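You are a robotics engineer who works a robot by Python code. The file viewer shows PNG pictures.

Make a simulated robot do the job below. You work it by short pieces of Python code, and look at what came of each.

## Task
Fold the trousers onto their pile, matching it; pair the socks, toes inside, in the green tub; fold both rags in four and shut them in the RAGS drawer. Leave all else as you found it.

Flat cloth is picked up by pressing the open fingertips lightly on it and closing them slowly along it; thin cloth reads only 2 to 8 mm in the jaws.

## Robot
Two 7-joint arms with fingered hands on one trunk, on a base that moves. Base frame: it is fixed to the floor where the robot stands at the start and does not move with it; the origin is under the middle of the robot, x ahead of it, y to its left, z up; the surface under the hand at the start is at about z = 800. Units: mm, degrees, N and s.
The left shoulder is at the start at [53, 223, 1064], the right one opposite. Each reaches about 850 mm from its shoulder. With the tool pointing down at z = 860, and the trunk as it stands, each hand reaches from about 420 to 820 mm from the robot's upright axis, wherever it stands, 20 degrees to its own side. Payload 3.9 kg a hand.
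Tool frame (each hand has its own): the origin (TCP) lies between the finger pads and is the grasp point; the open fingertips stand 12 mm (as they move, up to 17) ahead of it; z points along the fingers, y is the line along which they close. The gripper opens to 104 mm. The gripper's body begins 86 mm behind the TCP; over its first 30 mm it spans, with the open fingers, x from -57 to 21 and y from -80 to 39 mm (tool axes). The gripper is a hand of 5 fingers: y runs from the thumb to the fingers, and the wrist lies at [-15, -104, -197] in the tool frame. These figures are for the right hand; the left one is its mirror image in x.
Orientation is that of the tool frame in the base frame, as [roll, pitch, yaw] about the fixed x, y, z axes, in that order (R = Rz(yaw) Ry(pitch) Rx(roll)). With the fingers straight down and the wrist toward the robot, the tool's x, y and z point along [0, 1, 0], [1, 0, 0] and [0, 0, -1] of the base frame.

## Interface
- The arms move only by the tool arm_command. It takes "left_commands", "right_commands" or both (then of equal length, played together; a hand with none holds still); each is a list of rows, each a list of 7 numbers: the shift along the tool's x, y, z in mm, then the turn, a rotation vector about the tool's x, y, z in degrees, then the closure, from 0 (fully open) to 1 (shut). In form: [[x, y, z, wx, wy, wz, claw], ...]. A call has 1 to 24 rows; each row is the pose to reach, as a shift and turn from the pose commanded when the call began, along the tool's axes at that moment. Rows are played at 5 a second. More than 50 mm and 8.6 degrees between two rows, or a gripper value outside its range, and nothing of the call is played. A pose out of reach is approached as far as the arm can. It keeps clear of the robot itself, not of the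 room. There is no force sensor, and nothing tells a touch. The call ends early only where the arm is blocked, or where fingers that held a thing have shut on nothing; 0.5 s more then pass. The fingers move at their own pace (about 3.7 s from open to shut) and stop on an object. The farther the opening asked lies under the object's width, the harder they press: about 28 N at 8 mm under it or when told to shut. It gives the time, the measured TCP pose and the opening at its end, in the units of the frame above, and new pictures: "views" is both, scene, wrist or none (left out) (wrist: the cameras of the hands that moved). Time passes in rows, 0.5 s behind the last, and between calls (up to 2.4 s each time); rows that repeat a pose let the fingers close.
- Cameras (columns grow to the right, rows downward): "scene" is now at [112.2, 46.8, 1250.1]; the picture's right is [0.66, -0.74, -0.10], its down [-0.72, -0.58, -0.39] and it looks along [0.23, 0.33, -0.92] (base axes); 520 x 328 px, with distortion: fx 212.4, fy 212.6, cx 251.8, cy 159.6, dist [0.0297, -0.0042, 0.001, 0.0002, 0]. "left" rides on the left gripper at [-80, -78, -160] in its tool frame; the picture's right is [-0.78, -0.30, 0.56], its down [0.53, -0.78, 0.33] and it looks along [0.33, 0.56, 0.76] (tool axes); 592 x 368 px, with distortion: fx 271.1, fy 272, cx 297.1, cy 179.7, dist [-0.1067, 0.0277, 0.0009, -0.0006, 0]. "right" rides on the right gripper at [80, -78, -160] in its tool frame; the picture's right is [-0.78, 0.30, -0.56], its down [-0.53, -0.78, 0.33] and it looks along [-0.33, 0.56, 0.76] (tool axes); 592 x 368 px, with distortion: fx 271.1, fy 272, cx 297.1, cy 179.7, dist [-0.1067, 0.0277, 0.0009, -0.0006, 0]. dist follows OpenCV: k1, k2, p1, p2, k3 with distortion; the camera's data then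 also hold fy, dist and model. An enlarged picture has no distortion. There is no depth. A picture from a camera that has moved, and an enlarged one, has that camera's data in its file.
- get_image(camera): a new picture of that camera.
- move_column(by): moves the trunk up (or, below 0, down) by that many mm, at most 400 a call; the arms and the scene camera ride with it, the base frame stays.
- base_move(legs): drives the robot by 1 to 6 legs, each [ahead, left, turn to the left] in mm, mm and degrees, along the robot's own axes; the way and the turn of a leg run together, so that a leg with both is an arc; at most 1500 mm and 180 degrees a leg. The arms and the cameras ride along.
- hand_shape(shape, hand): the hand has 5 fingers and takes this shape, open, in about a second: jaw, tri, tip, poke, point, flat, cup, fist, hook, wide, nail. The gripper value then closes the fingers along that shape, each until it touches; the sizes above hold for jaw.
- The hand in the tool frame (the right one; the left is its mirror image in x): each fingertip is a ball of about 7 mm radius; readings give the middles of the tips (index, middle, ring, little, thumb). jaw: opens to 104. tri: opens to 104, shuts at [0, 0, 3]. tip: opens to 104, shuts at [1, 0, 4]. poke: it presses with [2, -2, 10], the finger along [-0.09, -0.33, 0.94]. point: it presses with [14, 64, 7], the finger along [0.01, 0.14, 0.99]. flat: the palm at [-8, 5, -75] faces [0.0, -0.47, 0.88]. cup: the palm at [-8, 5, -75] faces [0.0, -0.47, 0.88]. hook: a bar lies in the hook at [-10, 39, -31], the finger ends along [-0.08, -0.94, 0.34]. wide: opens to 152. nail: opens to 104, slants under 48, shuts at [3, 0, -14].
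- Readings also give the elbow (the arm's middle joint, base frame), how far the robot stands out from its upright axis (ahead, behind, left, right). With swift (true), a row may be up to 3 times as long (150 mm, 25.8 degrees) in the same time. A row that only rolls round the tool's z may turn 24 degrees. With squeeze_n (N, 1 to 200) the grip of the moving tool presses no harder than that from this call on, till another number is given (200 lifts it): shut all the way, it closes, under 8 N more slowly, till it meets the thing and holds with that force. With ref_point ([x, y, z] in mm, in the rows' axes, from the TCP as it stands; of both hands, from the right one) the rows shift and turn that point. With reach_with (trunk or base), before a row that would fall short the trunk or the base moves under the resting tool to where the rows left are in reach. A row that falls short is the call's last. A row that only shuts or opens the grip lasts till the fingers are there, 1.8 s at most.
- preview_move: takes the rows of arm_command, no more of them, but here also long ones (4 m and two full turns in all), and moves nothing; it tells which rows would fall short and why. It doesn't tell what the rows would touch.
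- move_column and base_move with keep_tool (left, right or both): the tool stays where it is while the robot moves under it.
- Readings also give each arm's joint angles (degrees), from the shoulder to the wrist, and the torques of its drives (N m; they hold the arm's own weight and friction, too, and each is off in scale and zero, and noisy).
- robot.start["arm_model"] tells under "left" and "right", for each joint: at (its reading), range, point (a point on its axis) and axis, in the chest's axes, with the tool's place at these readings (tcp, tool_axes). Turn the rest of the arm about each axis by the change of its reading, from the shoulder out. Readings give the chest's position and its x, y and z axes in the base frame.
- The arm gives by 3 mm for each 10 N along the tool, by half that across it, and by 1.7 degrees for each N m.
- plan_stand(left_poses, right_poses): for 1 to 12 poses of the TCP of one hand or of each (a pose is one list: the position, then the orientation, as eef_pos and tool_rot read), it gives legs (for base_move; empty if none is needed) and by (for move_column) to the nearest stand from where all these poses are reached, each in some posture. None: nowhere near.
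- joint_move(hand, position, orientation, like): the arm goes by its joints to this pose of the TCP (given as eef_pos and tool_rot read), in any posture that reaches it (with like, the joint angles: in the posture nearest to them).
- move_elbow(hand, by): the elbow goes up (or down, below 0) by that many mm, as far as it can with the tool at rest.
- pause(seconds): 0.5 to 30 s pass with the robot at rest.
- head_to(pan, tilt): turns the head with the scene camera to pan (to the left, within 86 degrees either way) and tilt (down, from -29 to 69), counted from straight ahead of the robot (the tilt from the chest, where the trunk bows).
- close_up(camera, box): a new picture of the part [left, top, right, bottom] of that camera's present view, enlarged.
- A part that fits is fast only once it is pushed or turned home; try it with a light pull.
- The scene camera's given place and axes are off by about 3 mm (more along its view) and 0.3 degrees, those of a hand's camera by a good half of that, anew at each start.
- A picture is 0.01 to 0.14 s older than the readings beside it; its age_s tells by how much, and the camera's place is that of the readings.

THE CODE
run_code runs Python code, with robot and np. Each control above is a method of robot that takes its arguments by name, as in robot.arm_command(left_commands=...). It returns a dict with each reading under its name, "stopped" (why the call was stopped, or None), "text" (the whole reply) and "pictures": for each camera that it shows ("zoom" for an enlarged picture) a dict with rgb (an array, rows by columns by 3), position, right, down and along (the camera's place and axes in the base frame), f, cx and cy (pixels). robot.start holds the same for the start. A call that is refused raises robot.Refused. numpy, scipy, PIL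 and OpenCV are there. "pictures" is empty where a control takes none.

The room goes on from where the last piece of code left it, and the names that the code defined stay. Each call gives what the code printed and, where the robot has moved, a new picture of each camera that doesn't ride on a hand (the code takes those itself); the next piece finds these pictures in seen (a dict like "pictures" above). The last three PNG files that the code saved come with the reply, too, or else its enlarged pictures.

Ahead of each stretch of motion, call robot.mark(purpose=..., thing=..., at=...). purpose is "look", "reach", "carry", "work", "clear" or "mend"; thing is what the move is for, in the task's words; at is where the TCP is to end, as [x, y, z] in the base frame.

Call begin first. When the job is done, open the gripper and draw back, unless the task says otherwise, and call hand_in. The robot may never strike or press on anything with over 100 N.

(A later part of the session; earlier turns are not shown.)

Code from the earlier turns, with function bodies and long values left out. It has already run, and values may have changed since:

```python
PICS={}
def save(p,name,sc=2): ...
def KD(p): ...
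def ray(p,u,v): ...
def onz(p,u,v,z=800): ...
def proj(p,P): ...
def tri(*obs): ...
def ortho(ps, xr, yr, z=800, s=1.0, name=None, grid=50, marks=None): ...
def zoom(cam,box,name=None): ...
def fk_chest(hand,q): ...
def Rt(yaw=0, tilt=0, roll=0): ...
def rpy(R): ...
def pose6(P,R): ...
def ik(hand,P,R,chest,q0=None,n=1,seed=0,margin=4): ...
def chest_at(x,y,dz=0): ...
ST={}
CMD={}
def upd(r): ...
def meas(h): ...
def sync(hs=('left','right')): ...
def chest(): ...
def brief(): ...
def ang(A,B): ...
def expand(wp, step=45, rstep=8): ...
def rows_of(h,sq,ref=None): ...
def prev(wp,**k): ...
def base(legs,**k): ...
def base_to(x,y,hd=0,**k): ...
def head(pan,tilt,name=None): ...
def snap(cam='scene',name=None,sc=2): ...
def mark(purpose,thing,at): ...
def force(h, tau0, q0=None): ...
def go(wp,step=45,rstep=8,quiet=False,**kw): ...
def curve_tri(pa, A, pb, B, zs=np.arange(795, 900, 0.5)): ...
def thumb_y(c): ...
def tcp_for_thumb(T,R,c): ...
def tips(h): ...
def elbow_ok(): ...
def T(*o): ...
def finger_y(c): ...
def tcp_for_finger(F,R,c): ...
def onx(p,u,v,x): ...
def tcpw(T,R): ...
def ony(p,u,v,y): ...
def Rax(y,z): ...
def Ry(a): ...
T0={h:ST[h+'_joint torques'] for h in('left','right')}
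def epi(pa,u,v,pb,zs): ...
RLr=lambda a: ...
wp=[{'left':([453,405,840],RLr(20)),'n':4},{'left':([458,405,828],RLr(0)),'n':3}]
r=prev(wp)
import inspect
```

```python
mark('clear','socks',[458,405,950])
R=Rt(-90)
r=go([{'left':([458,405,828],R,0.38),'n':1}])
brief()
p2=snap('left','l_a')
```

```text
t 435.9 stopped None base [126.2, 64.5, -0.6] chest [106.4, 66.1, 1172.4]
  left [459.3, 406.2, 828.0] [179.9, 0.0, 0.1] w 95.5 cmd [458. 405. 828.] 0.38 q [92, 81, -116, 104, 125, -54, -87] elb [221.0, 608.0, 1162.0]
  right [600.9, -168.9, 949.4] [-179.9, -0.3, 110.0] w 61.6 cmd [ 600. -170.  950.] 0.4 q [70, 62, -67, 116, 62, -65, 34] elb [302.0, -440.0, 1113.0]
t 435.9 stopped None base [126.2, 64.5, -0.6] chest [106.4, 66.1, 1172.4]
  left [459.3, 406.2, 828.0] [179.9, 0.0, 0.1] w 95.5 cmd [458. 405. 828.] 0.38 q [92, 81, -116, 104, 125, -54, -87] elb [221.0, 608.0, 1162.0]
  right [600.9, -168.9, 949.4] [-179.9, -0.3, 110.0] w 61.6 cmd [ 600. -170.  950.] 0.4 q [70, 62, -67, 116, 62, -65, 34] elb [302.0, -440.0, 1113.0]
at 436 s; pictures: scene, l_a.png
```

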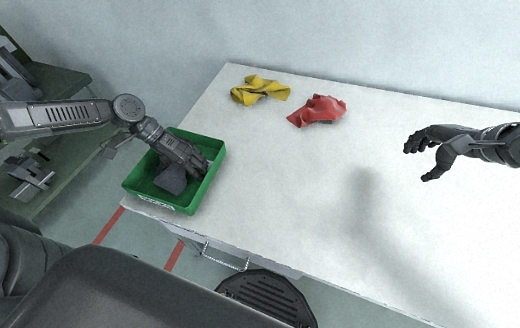

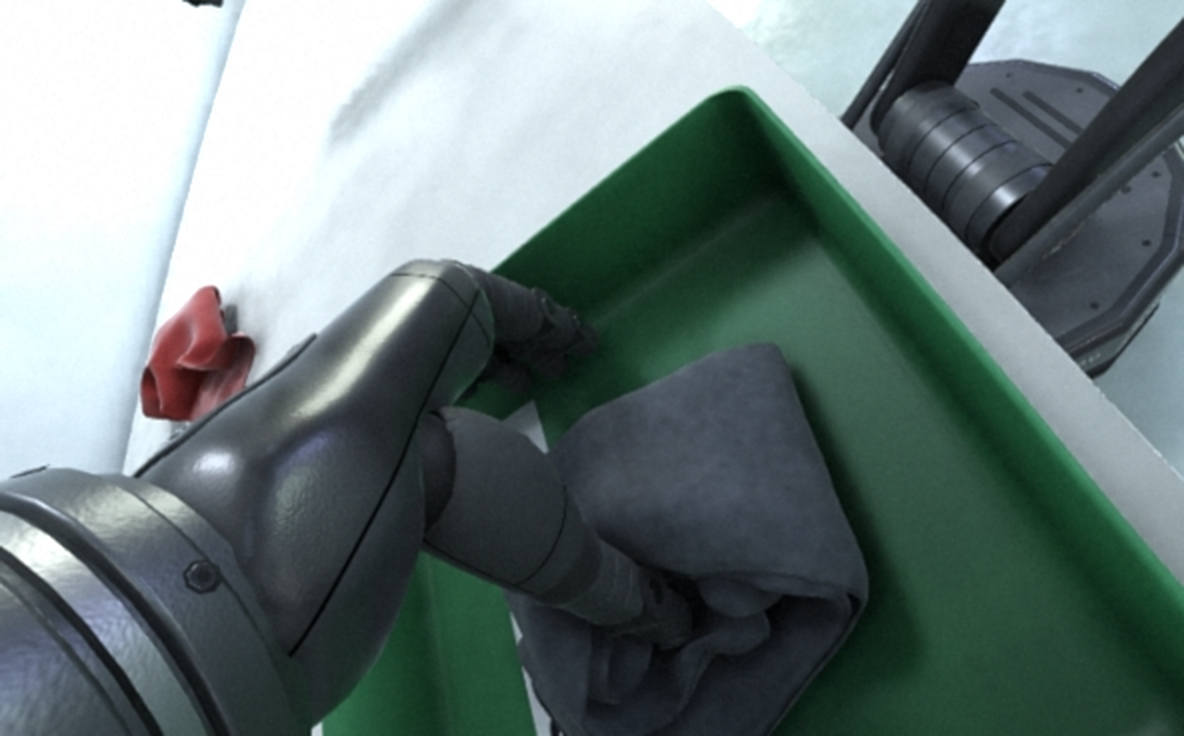

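```python
r=go([{'left':([458,408,870],R,0.38),'n':3}],quiet=True)
p2=snap('left','l_a'); z=zoom('scene',[110,110,250,220],'z_a')
```

```text
at 437 s; pictures: scene, l_a.png, z_a.png
```

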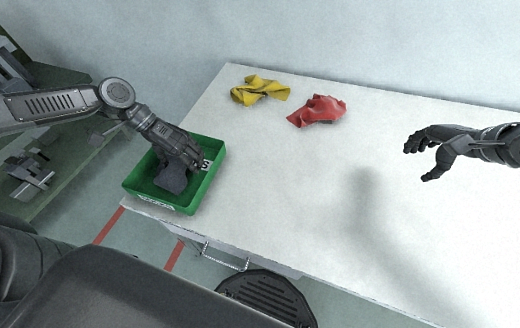

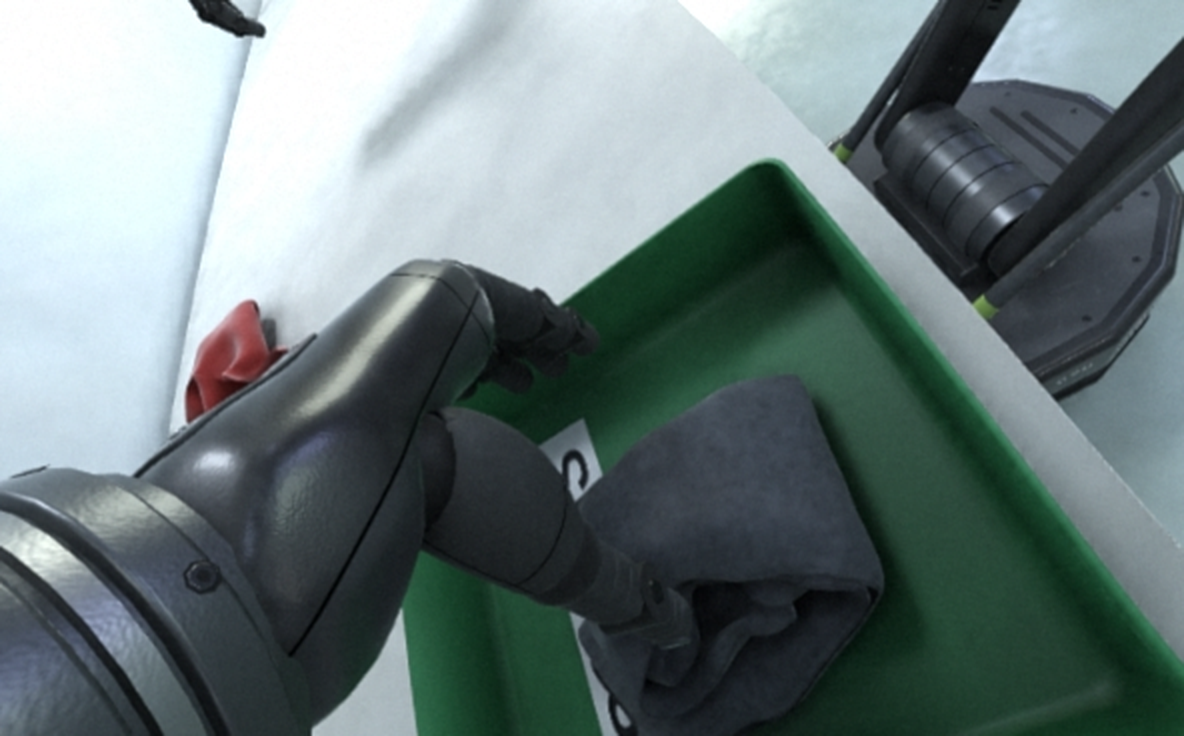

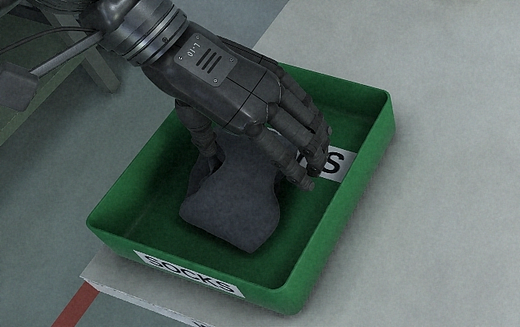

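```python
r=go([{'left':([462,405,940],R,0.38),'n':3}],quiet=True)
p2=snap('left','l_a'); z=zoom('scene',[120,120,230,215],'z_a')
z2=zoom('left',[280,190,480,368],'z_b')
```

```text
at 438 s; pictures: scene, l_a.png, z_a.png, z_b.png
```

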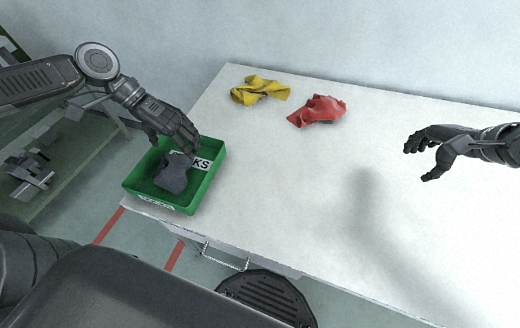

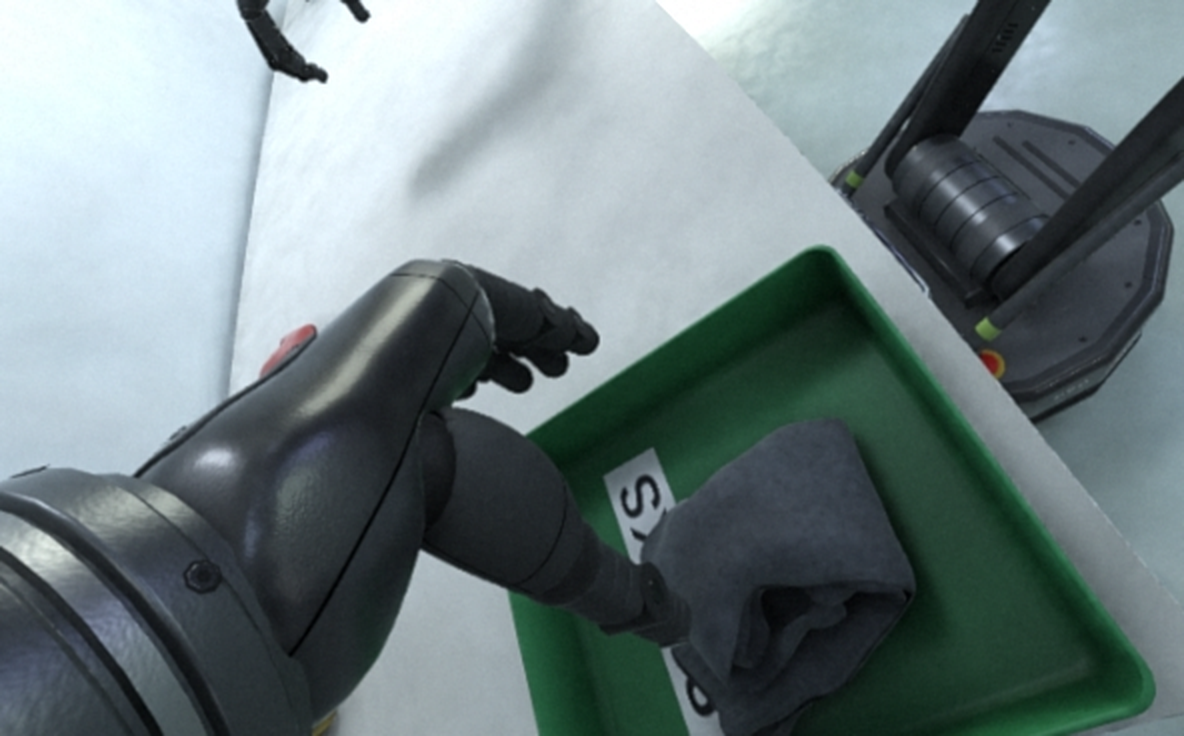

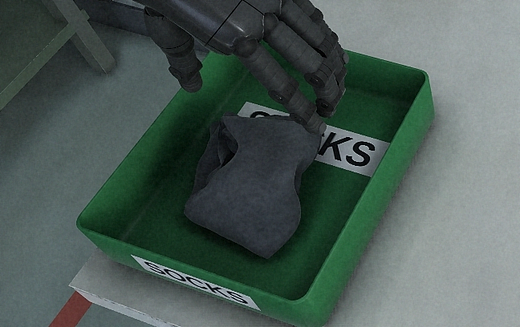

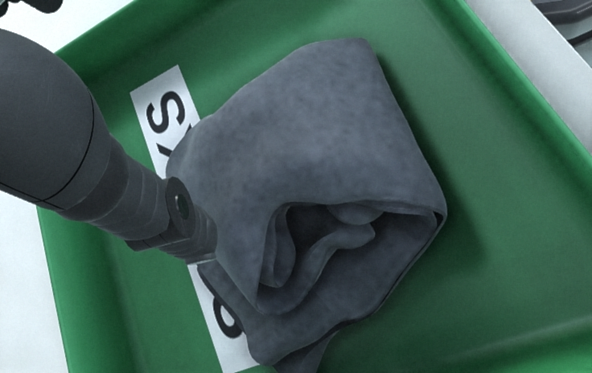

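```python
z=zoom('scene',[140,140,210,200],'z_a')
save(np.clip(z['rgb'].astype(float)*1.8,0,255).astype(np.uint8),'z_a') if False else None
from PIL import Image
im=Image.fromarray(np.clip(z['rgb'].astype(float)*2.0,0,255).astype(np.uint8)).resize((z['rgb'].shape[1]*2,z['rgb'].shape[0]*2),Image.LANCZOS); im.save('z_a.png')
z2=zoom('scene',[220,60,300,115],'z_y'); z3=zoom('scene',[278,82,358,137],'z_r')
for n,zz in (('z_y',z2),('z_r',z3)):
    Image.fromarray(zz['rgb']).resize((zz['rgb'].shape[1]*2,zz['rgb'].shape[0]*2),Image.LANCZOS).save(n+'.png')
```

```text
at 438 s; pictures: z_a.png, z_y.png, z_r.png
```

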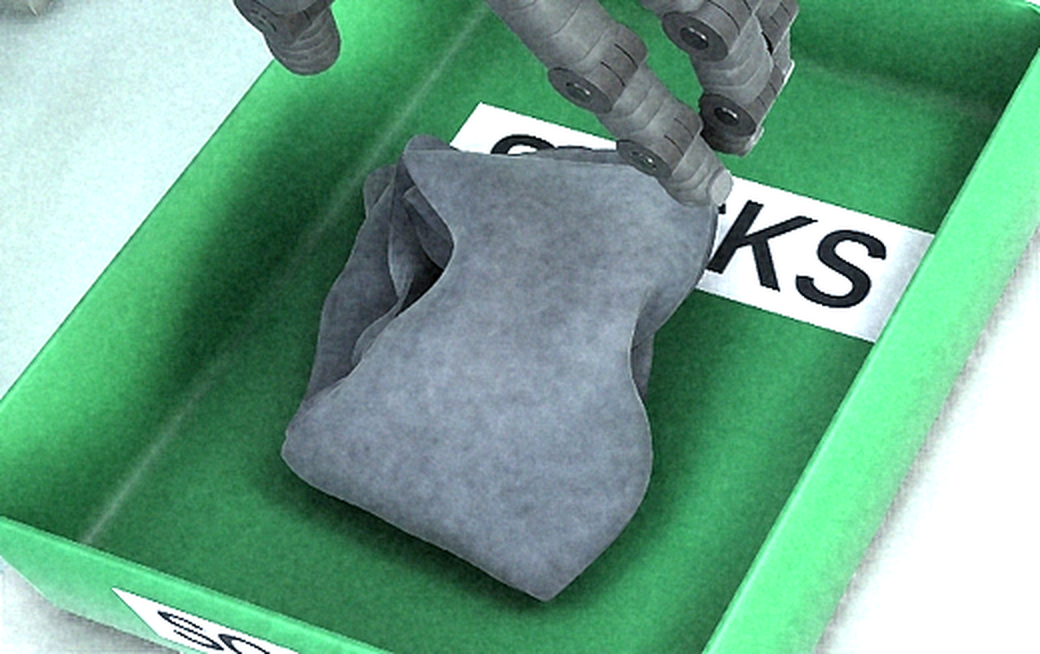

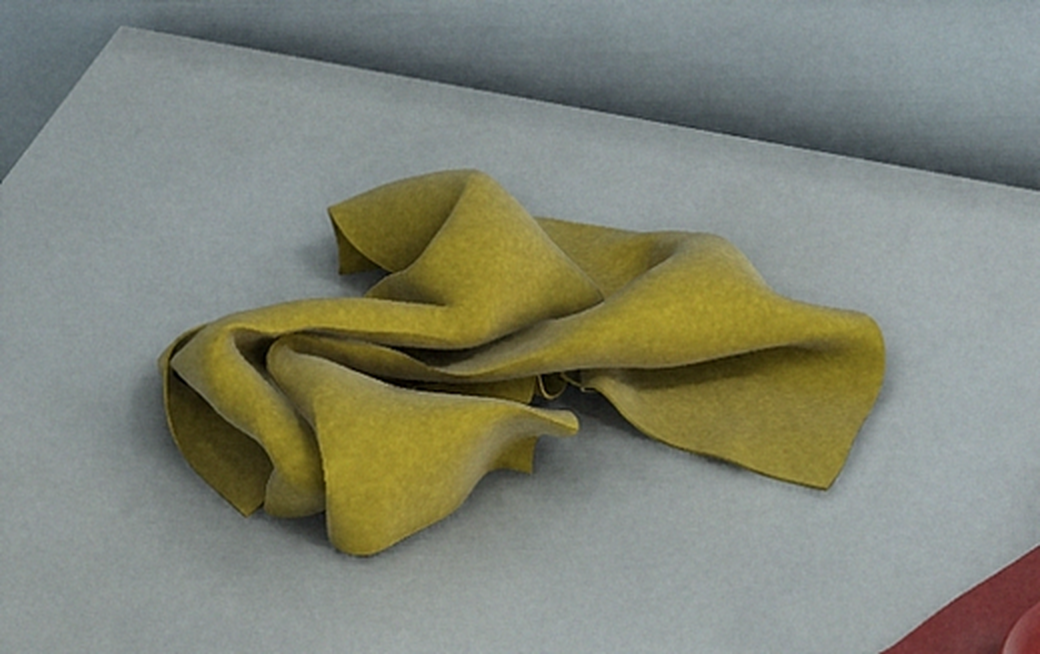

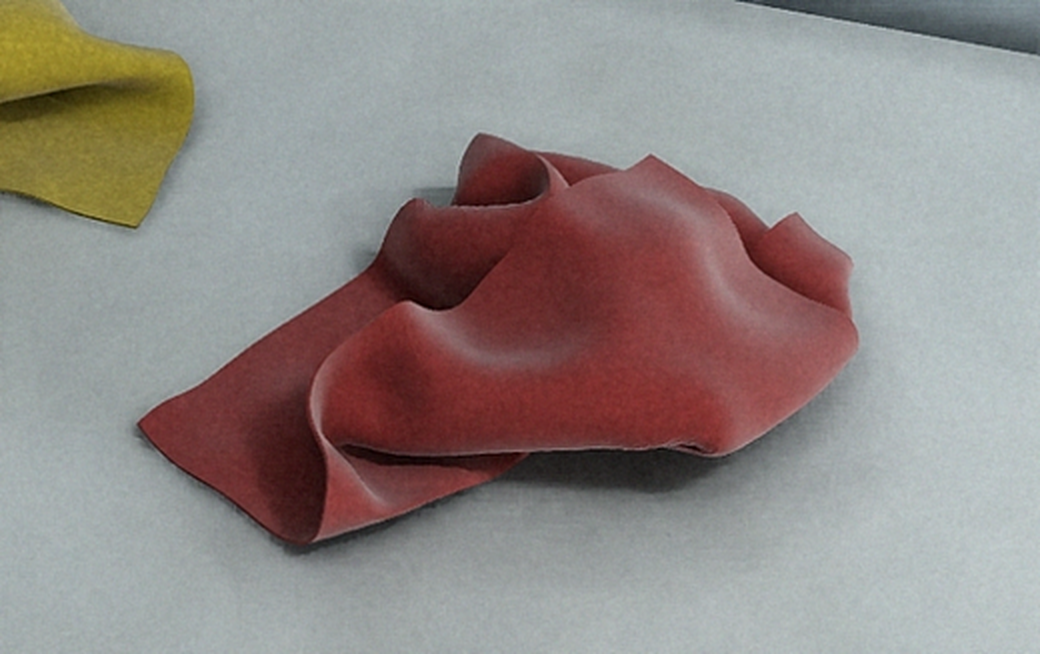

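```python
PICS['y0']=z2; PICS['r0']=z3
pr=snap('right','r_a')
o=ortho([z3],(720,1080),(-100,230),z=800,s=2.5,name='o_r',grid=50)
import types
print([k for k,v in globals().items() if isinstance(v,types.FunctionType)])
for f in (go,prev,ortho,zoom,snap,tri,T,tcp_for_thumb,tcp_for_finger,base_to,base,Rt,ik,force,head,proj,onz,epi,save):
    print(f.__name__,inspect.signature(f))
```

```text
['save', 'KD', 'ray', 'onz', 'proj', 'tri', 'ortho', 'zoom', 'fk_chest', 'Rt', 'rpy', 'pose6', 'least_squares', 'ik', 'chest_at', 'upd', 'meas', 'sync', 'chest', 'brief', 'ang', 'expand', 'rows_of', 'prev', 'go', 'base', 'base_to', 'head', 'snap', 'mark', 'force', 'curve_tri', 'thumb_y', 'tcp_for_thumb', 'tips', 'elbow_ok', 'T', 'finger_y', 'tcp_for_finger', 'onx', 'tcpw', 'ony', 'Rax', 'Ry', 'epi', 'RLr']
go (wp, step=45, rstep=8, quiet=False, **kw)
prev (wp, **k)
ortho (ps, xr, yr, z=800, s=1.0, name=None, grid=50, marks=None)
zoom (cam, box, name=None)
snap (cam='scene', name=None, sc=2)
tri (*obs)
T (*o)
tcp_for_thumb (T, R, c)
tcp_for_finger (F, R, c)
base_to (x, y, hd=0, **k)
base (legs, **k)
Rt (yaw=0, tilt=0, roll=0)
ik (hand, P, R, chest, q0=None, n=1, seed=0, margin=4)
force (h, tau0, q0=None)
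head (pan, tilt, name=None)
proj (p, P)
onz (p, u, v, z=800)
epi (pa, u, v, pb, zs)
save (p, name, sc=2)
at 438 s; pictures: r_a.png, o_r.png
```

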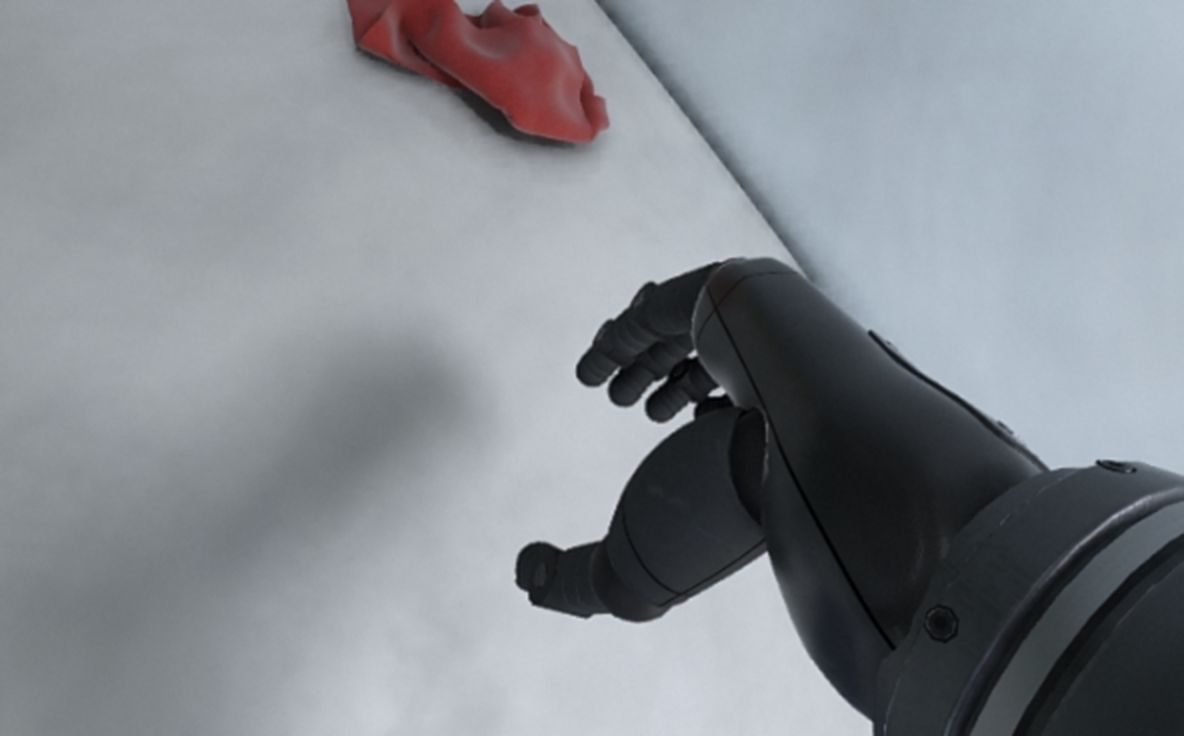

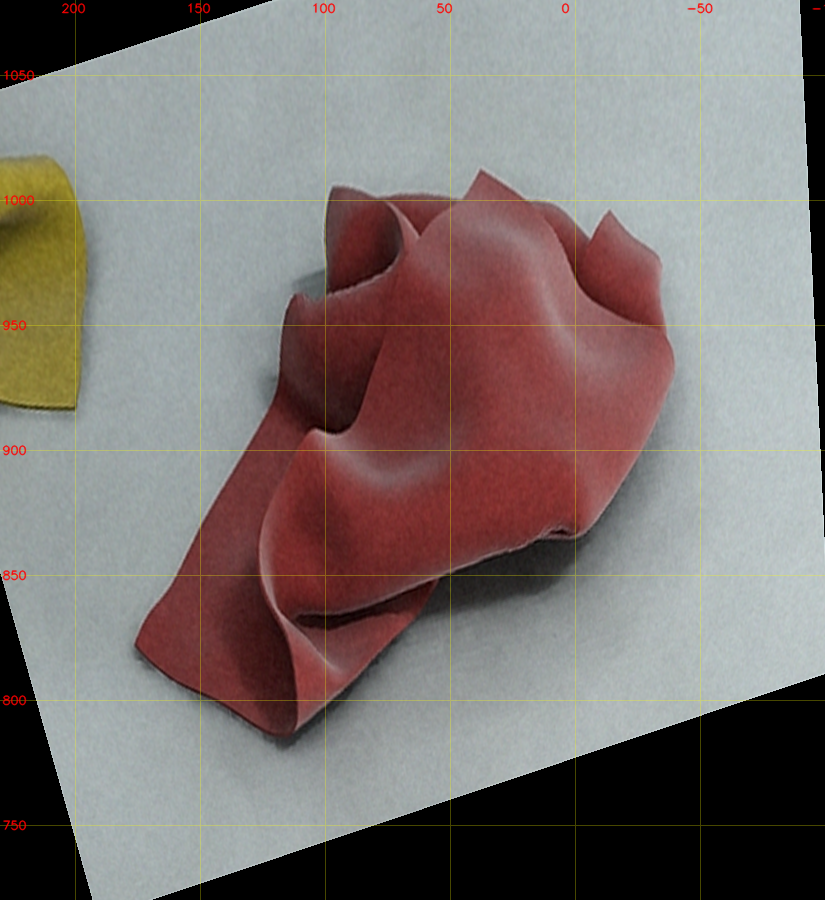

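```python
zr=zoom('right',[165,0,315,93],'z_rr'); PICS['rr0']=zr
Image.fromarray(zr['rgb']).resize((zr['rgb'].shape[1]*2,zr['rgb'].shape[0]*2),Image.LANCZOS).save('z_rr.png')
print(zr['rgb'].shape, z3['rgb'].shape)
import dis
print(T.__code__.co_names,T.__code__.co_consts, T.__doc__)
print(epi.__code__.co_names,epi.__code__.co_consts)
```

```text
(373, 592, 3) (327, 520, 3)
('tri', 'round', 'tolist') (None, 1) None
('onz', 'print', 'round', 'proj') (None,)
at 438 s; pictures: z_rr.png
```

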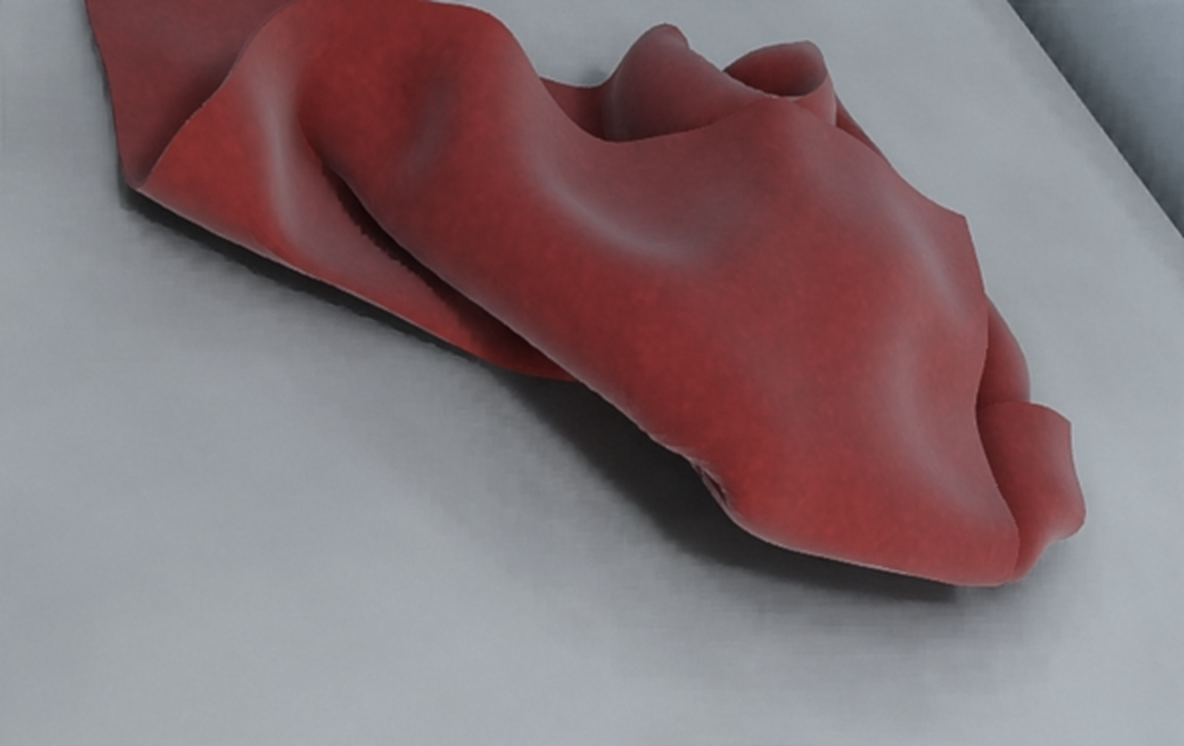

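```python
r0=PICS['r0']; rr0=PICS['rr0']
def T2(*o):  # pixel coords on 2x pictures
    return tri(*[(p,u/2,v/2) for p,u,v in o])
print('B',T2((r0,652,155),(rr0,965,215)))
print('C?',T2((r0,797,213),(rr0,1072,421)))
print('peak1',T2((r0,413,199),(rr0,668,24)))
print('peak2',T2((r0,481,133),(rr0,808,41)))
print('curl',T2((r0,300,543),(rr0,135,188)))
print('p',T2((r0,408,301),(rr0,490,10)))
print('q',T2((r0,700,450),(rr0,715,485)))
print('A',onz(r0,138/2,426/2,802))
```

```text
B (array([937.32432287,  42.62433169, 846.3825832 ]), [5.3, 5.3])
C? (array([940.67315698,  -6.58369069, 833.43880653]), [5.1, 5.1])
peak1 (array([905.09139134, 111.26013449, 835.73558259]), [5.5, 5.5])
peak2 (array([936.93365033,  96.39829891, 841.8068473 ]), [5.8, 5.8])
curl (array([766.930022  , 114.07180435, 813.23150528]), [4.0, 4.0])
p (array([831.40911049, 102.9289457 , 855.9729898 ]), [5.1, 5.1])
q (array([816.31755887,   9.43779475, 838.00730399]), [4.2, 4.2])
A [818.72016033 175.14969319 802.        ]
at 438 s; pictures: none, as the robot has not moved
```

```python
am=robot.start['arm_model']
for h in ('left','right'):
    print(h,[j['range'] for j in am[h]['joints']] if 'joints' in am[h] else am[h])
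print(chest())
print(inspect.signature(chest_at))
print(ik('left',[700,150,1200],Rt(0,40),chest()))
```

```text
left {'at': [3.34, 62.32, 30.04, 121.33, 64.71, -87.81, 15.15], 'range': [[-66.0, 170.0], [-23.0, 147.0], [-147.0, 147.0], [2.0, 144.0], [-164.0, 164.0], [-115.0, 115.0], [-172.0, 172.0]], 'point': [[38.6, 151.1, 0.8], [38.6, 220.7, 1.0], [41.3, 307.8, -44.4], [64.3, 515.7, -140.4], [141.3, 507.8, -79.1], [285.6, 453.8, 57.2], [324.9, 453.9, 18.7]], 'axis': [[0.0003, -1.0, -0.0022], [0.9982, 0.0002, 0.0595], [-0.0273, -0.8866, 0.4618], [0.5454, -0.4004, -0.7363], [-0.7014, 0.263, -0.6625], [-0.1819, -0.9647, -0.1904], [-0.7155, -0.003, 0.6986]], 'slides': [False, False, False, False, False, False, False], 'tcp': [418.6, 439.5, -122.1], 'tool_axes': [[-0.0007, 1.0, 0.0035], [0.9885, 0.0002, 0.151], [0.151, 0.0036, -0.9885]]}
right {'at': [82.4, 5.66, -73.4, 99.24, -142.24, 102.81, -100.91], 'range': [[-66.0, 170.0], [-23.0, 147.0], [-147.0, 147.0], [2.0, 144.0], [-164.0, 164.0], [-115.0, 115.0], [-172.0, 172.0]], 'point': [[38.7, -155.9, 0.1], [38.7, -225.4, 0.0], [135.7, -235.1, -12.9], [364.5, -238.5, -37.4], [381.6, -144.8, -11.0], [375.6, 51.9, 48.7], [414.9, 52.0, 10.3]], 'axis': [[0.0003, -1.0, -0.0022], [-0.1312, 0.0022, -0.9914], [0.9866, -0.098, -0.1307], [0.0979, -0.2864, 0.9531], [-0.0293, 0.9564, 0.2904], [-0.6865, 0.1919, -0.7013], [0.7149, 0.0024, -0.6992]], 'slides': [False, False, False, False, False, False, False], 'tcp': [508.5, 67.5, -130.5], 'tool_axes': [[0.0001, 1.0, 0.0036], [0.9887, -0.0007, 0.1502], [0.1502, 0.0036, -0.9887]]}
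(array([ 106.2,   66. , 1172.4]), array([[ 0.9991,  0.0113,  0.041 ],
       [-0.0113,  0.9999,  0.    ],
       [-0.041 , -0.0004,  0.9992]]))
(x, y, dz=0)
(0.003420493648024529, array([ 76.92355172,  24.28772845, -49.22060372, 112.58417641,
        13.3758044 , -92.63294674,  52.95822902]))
at 438 s; pictures: none, as the robot has not moved
```

```python
def chb(x,y,dz=0):
    c,Rc=chest(); b=np.array(ST['base'][:2]) if 'base' in ST else None
    return (np.array([x-20,y+1.5,c[2]+dz]),Rc)
print(ST.keys())
np.set_printoptions(precision=0,suppress=True)
ch=chb(200,40)
q0=np.array([92,81,-116,104,125,-54,-87.])
for P,R,n in [([815,165,812],Rt(-35),'pinch'),([800,150,1000],Rt(-25,10),'a'),([750,150,1200],Rt(-10,0),'t0'),([750,150,1200],Rt(-10,20),'t20'),([750,150,1200],Rt(-10,40),'t40'),([750,150,1250],Rt(-10,30),'t30')]:
    print(n,ik('left',P,R,ch,q0=np.array([70,50,-60,100,40,-70,20.])))
```

```text
dict_keys(['stopped', 'time', 'left_eef_pos', 'left_tool_rot', 'left_width', 'left_shape', 'left_fingertips', 'left_joint angles', 'left_joint torques', 'left_elbow', 'right_eef_pos', 'right_tool_rot', 'right_width', 'right_shape', 'right_fingertips', 'right_joint angles', 'right_joint torques', 'right_elbow', 'trunk travel left (down, up)', 'robot x, y, heading', 'stands out', 'chest position', 'chest axes', 'head pan, tilt', 'arm_model', "left joints allow a turn about the tool's z of", "right joints allow a turn about the tool's z of", 'stopped in row 6 (right hand)', 'stopped in row 6 (left hand)'])
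pinch (0.0043459937679293775, array([ 62.,  29., -67.,  69.,  62., -51.,   1.]))
a (0.0011397773924132098, array([ 75.,  37., -64.,  93.,  55., -64.,  29.]))
t0 (0.0001823495448525397, array([  96.,   25.,  -52.,   85.,   61., -103.,   39.]))
t20 (0.0001432751845552338, array([ 88.,  32., -50., 105.,  48., -93.,  46.]))
t40 (0.0012401471116205874, array([ 77.,  37., -48., 120.,  27., -82.,  52.]))
t30 (0.0001450834373501169, array([ 90.,  33., -48., 108.,  43., -90.,  47.]))
at 438 s; pictures: none, as the robot has not moved
```

```python
np.set_printoptions(precision=1,suppress=True)
mark('reach','red rag',[812,160,812])
r=robot.hand_shape(shape='jaw',hand='left'); upd(r)
print(CMD['left'])
CMD['left']=(CMD['left'][0],CMD['left'][1],0.0) if isinstance(CMD['left'],tuple) else [CMD['left'][0],CMD['left'][1],0.0]
wp=[{'left':([640,290,930],Rt(-62),0.35)},{'left':([795,170,880],Rt(-38,5),0.70)}]
r=prev(wp); print(r['text'][:300])
print('every row' in prev(wp+[{'left':([822,150,811],Rt(-38,0),0.70)}])['text'])
```

```text
[array([462., 405., 940.]), array([[ 1.,  0., -0.],
       [ 0., -1.,  0.],
       [ 0.,  0., -1.]]), 0.38]
10 rows: every row is in reach
left fingertips at the last pose, as now bent (base frame): [[838.0, 130.0, 881.0], [849.0, 144.0, 880.0], [861.0, 156.0, 883.0], [866.0, 171.0, 903.0], [749.0, 207.0, 872.0]]
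every row is in reach
left fingertips at the last pose, as now bent (base frame): [[838.0, 130.0, 881.0], [849.0, 144.0, 880.0], [861.0, 156.0, 883.0], [866.0, 171.0, 903.0], [749.0, 207.0, 872.0]]
12 rows: every row is in reach
left fingertips at the last pose, as now bent (base frame): [[865.0, 110.0, 807.0], [876.0, 124.0, 806.0], [888.0, 136.0, 809.0], [894.0, 150.0, 829.0], [776.0, 188.0, 808.0]]
True
at 439 s; pictures: scene
```

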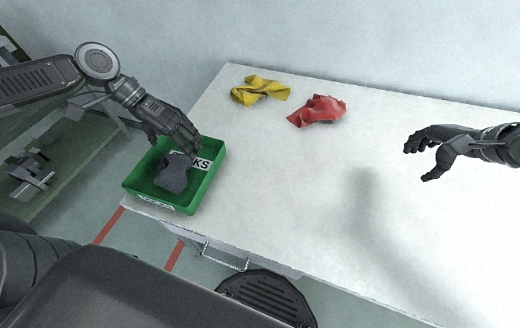

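```python
r=go(wp)
pl=snap('left','l_a')
def Z(cam,box,name,gain=1.0):
    z=zoom(cam,box); PICS[name]=z
    Image.fromarray(np.clip(z['rgb'].astype(float)*gain,0,255).astype(np.uint8)).resize((z['rgb'].shape[1]*2,z['rgb'].shape[0]*2),Image.LANCZOS).save(name+'.png')
    return z
o=ortho([pl],(740,960),(40,260),z=802,s=4,name='o_r',grid=20)
```

```text
t 441.4 stopped None base [126.3, 64.5, -0.6] chest [108.3, 64.1, 1172.5]
  left [796.5, 169.1, 879.8] [175.2, 0.2, 51.9] w 33.9 cmd [795. 170. 880.] 0.7 q [94, 23, -117, 58, 114, -28, -11] elb [459.0, 394.0, 1172.0]
  right [601.5, -170.4, 948.9] [-179.9, -0.4, 110.0] w 61.6 cmd [ 600. -170.  950.] 0.4 q [70, 62, -67, 116, 62, -65, 34] elb [301.0, -440.0, 1114.0]
at 441 s; pictures: scene, l_a.png, o_r.png
```

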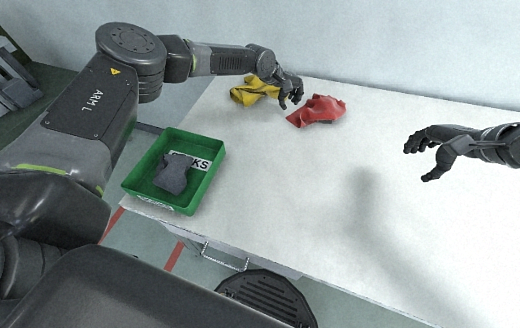

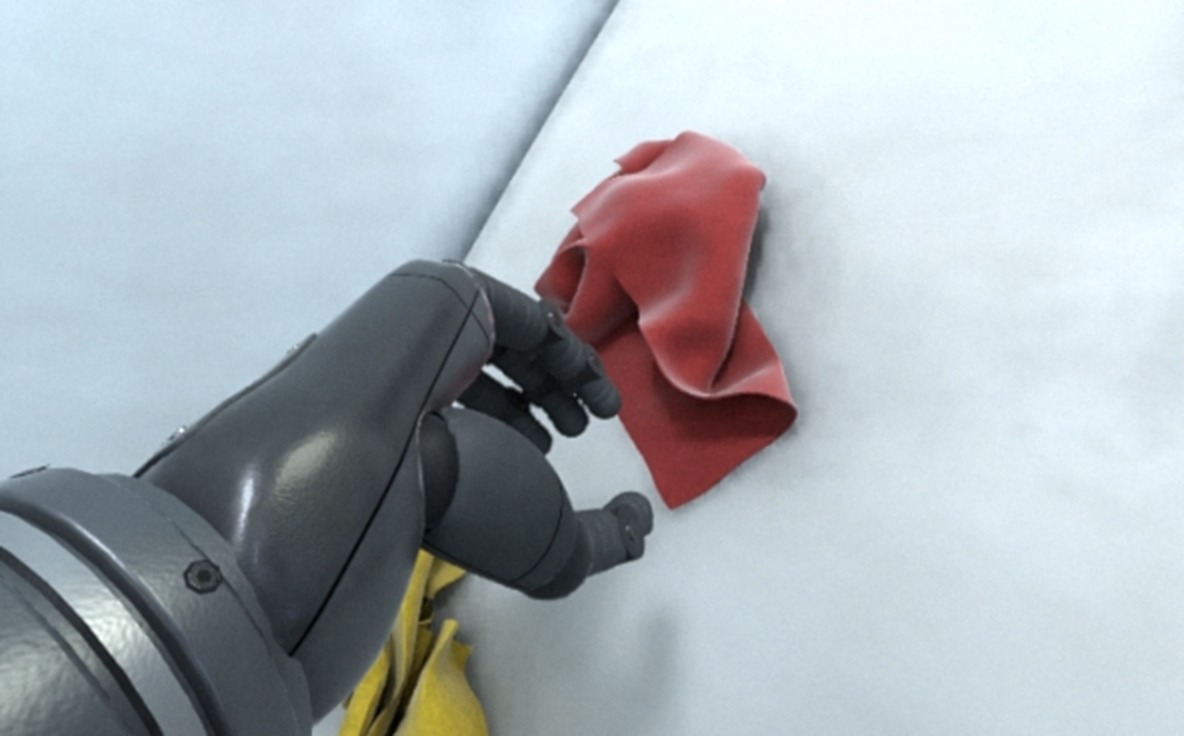

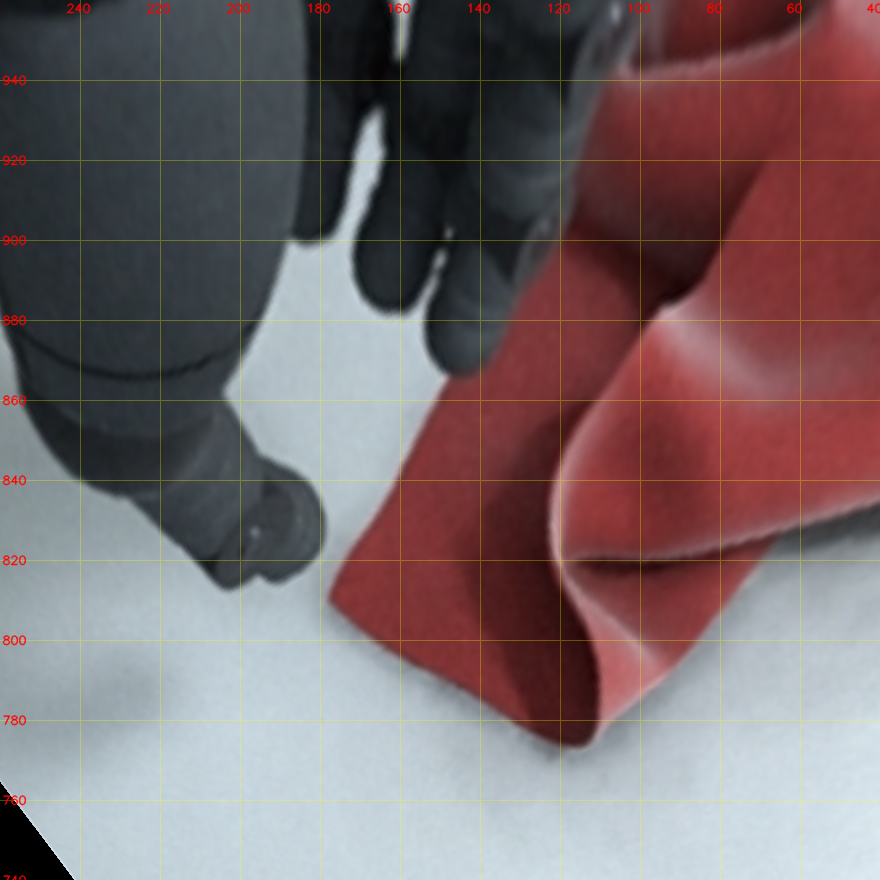

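```python
P,R=meas('left')[:2]
print(P,R)
tp=np.array(ST['left_fingertips']); print((tp-P)@R)
print(thumb_y(0.7),finger_y(0.7),thumb_y(1),finger_y(1))
print(T0.keys() if isinstance(T0,dict) else T0)
```

```text
[796.5 169.1 879.8] [[ 0.6  0.8  0.1]
 [ 0.8 -0.6 -0.1]
 [-0.   0.1 -1. ]]
[[-607.6 -613.   830.2]
 [-595.6 -600.8  831.3]
 [-586.6 -587.5  834.3]
 [-573.9 -577.5  848.4]
 [-639.1 -582.5  834. ]]
-23.6 22.6 -8 7
dict_keys(['left', 'right'])
at 441 s; pictures: none, as the robot has not moved
```

```python
print(ST['left_fingertips'], ST['right_fingertips'])
print(tips('left'))
```

```text
[[-6.3, 22.6, 3.3], [10.7, 24.5, 3.2], [26.9, 23.2, 1.3], [43.4, 26.3, -11.9], [-1.6, -21.2, 2.2]] [[6.9, 37.6, 4.0], [-11.0, 38.5, 4.7], [-27.9, 39.0, 0.8], [-41.9, 40.7, -11.3], [-0.3, -38.5, 2.7]]
[[810.5 150.1 878.4]
 [822.5 162.3 878.6]
 [831.4 175.9 880.4]
 [843.1 187.7 893.7]
 [779.  180.8 875.8]]
at 441 s; pictures: none, as the robot has not moved
```

```python
R=Rt(-32,2); d=np.array([0.848,-0.53,0])
P=np.array([820.5,151,811.])
r=go([{'left':(P+[-4,3,20],R,0.70),'n':2},{'left':(P,R,0.70),'n':2}])
print(force('left',T0['left']), tips('left'))
pl=snap('left','l_a')
```

```text
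t 442.7 stopped None base [126.2, 64.5, -0.6] chest [107.3, 64.0, 1172.6]
  left [822.3, 150.4, 812.8] [178.2, 0.2, 57.9] w 32.5 cmd [820.5 151.  811. ] 0.7 q [83, 10, -113, 35, 115, -30, -14] elb [469.0, 323.0, 1112.0]
  right [601.0, -170.6, 949.2] [-179.9, -0.4, 110.0] w 61.6 cmd [ 600. -170.  950.] 0.4 q [70, 62, -67, 116, 62, -65, 34] elb [301.0, -440.0, 1114.0]
[-15.2   1.2   7.9] [[837.8 133.8 809.8]
 [846.4 148.6 809.6]
 [856.3 160.8 812.1]
 [867.3 173.4 825.4]
 [801.5 164.4 808.8]]
at 443 s; pictures: scene, l_a.png
```

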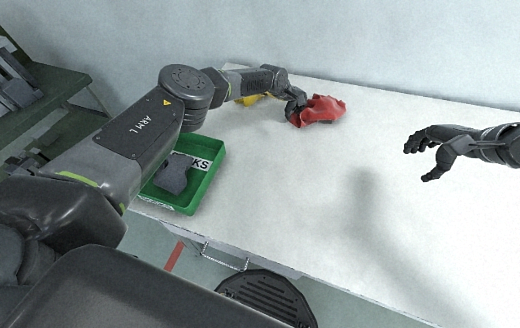

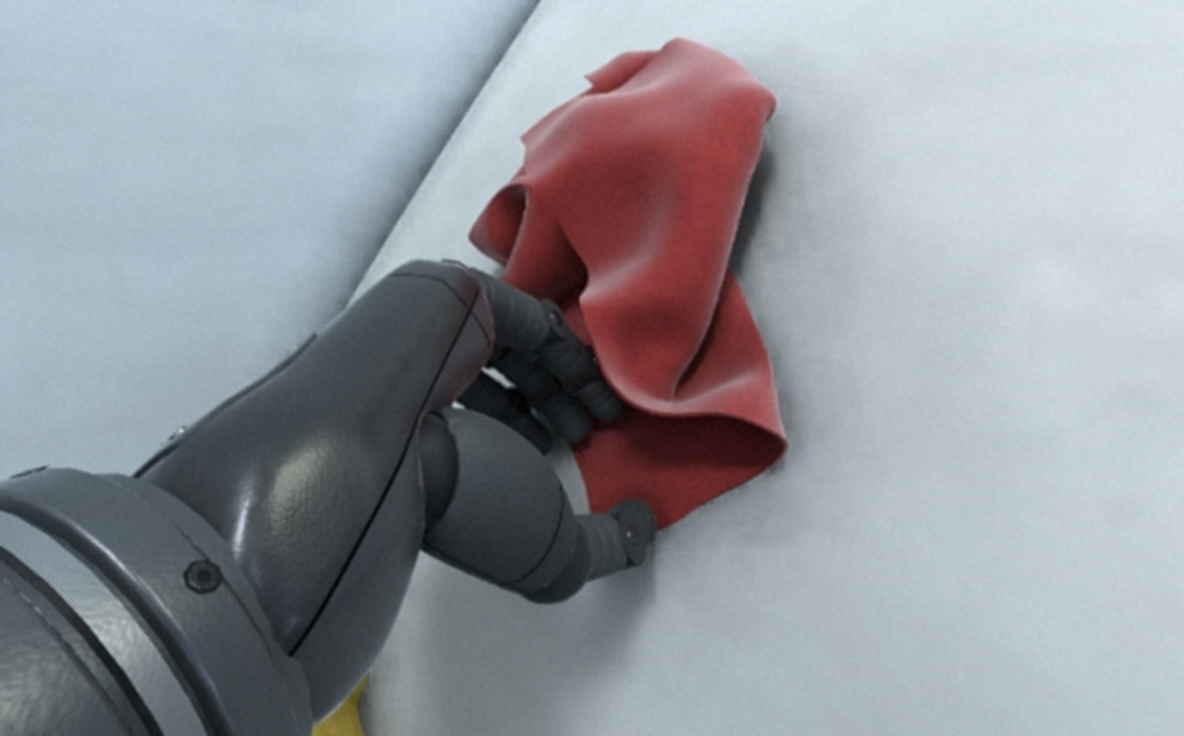

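```python
r=go([{'left':(P+d*9,R,1.0),'n':7}],squeeze_n=18)
pl=snap('left','l_a'); z=Z('left',[250,170,400,300],'z_a',1.3)
```

```text
t 444.6 stopped None base [126.2, 64.5, -0.6] chest [107.7, 64.1, 1172.5]
  left [830.1, 145.6, 811.0] [178.1, 0.3, 57.8] w 8.0 cmd [828.1 146.2 811. ] 1.0 q [81, 7, -110, 28, 117, -33, -20] elb [469.0, 305.0, 1102.0]
  right [601.4, -170.4, 948.8] [-179.9, -0.4, 110.0] w 61.6 cmd [ 600. -170.  950.] 0.4 q [70, 62, -67, 116, 62, -65, 34] elb [301.0, -440.0, 1114.0]
at 445 s; pictures: scene, l_a.png, z_a.png
```

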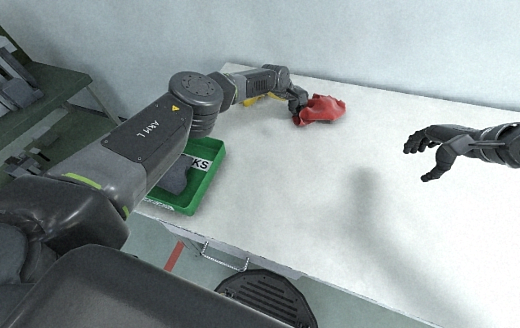

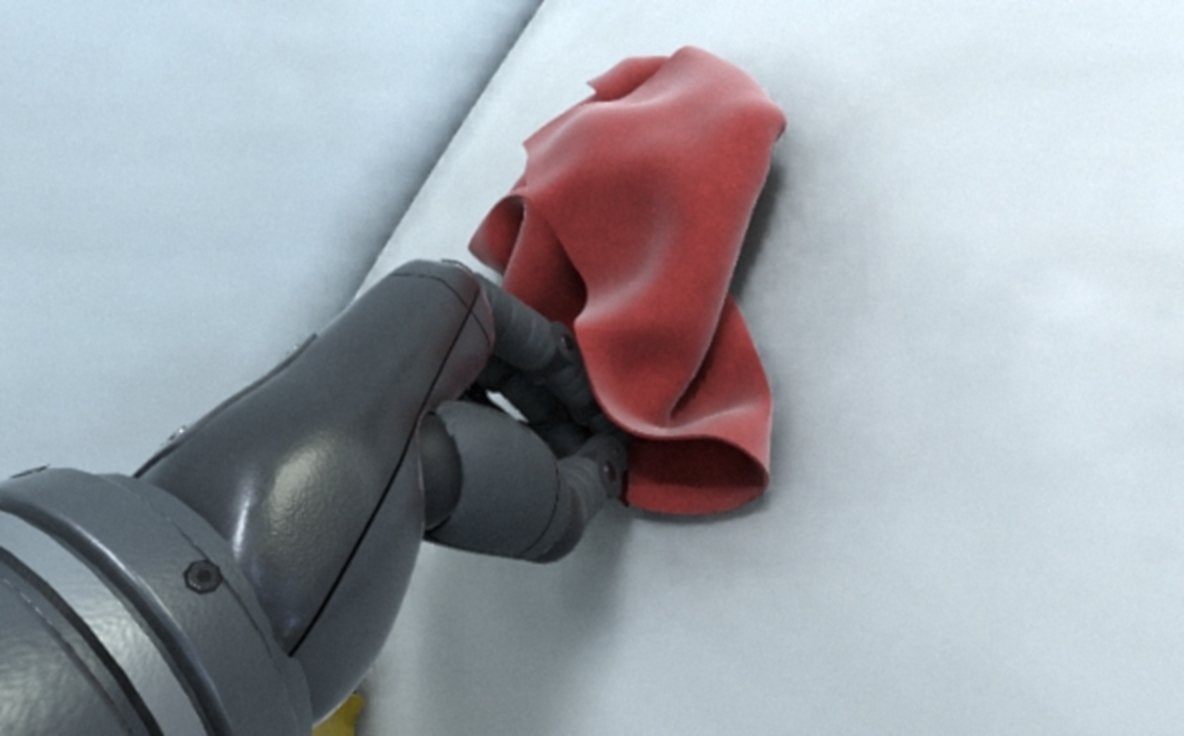

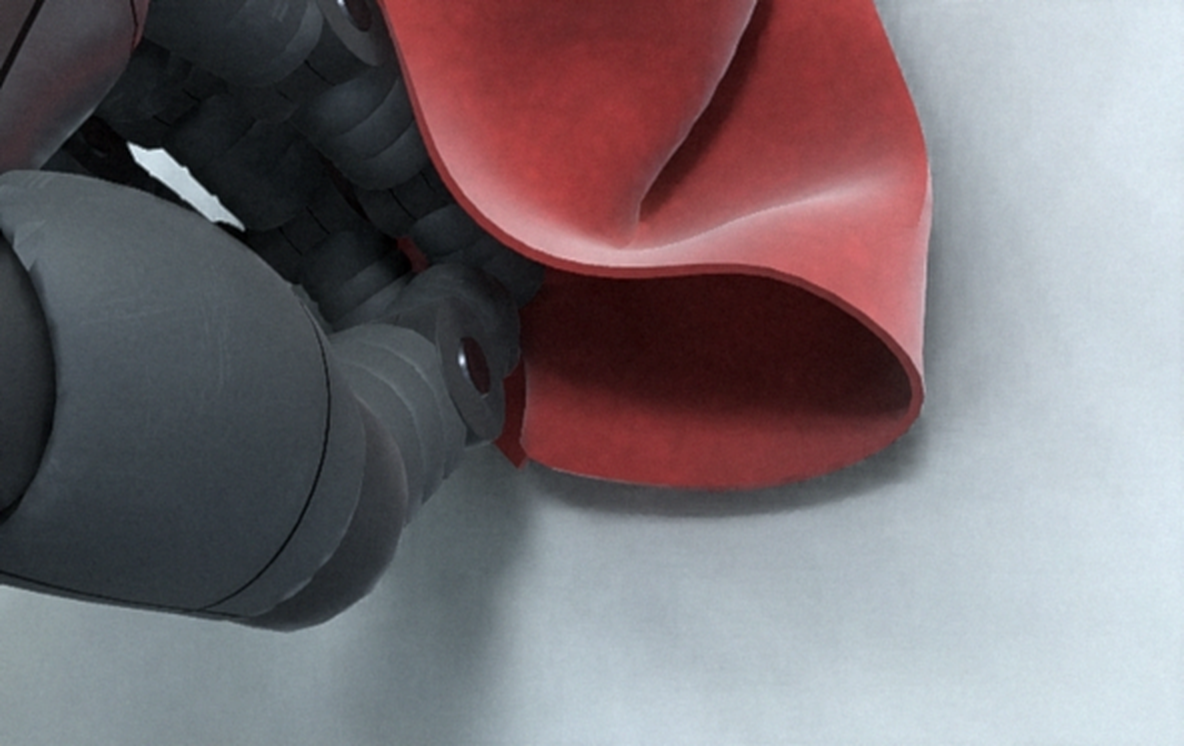

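```python
mark('work','red rag',[620,60,1230])
r=go([{'left':([805,160,880],Rt(-30,5),1.0),'n':4}])
pl=snap('left','l_a'); z=Z('left',[250,170,400,300],'z_a',1.3)
```

```text
t 446.7 stopped None base [126.2, 64.5, -0.6] chest [108.0, 64.4, 1172.7]
  left [806.5, 160.5, 880.0] [175.2, 0.0, 59.9] w 1.4 cmd [805. 160. 880.] 1.0 q [98, 18, -125, 58, 108, -23, 7] elb [465.0, 372.0, 1189.0]
  right [601.4, -170.2, 948.9] [-179.9, -0.4, 110.0] w 61.6 cmd [ 600. -170.  950.] 0.4 q [70, 62, -67, 116, 62, -65, 34] elb [301.0, -440.0, 1114.0]
at 447 s; pictures: scene, l_a.png, z_a.png
```

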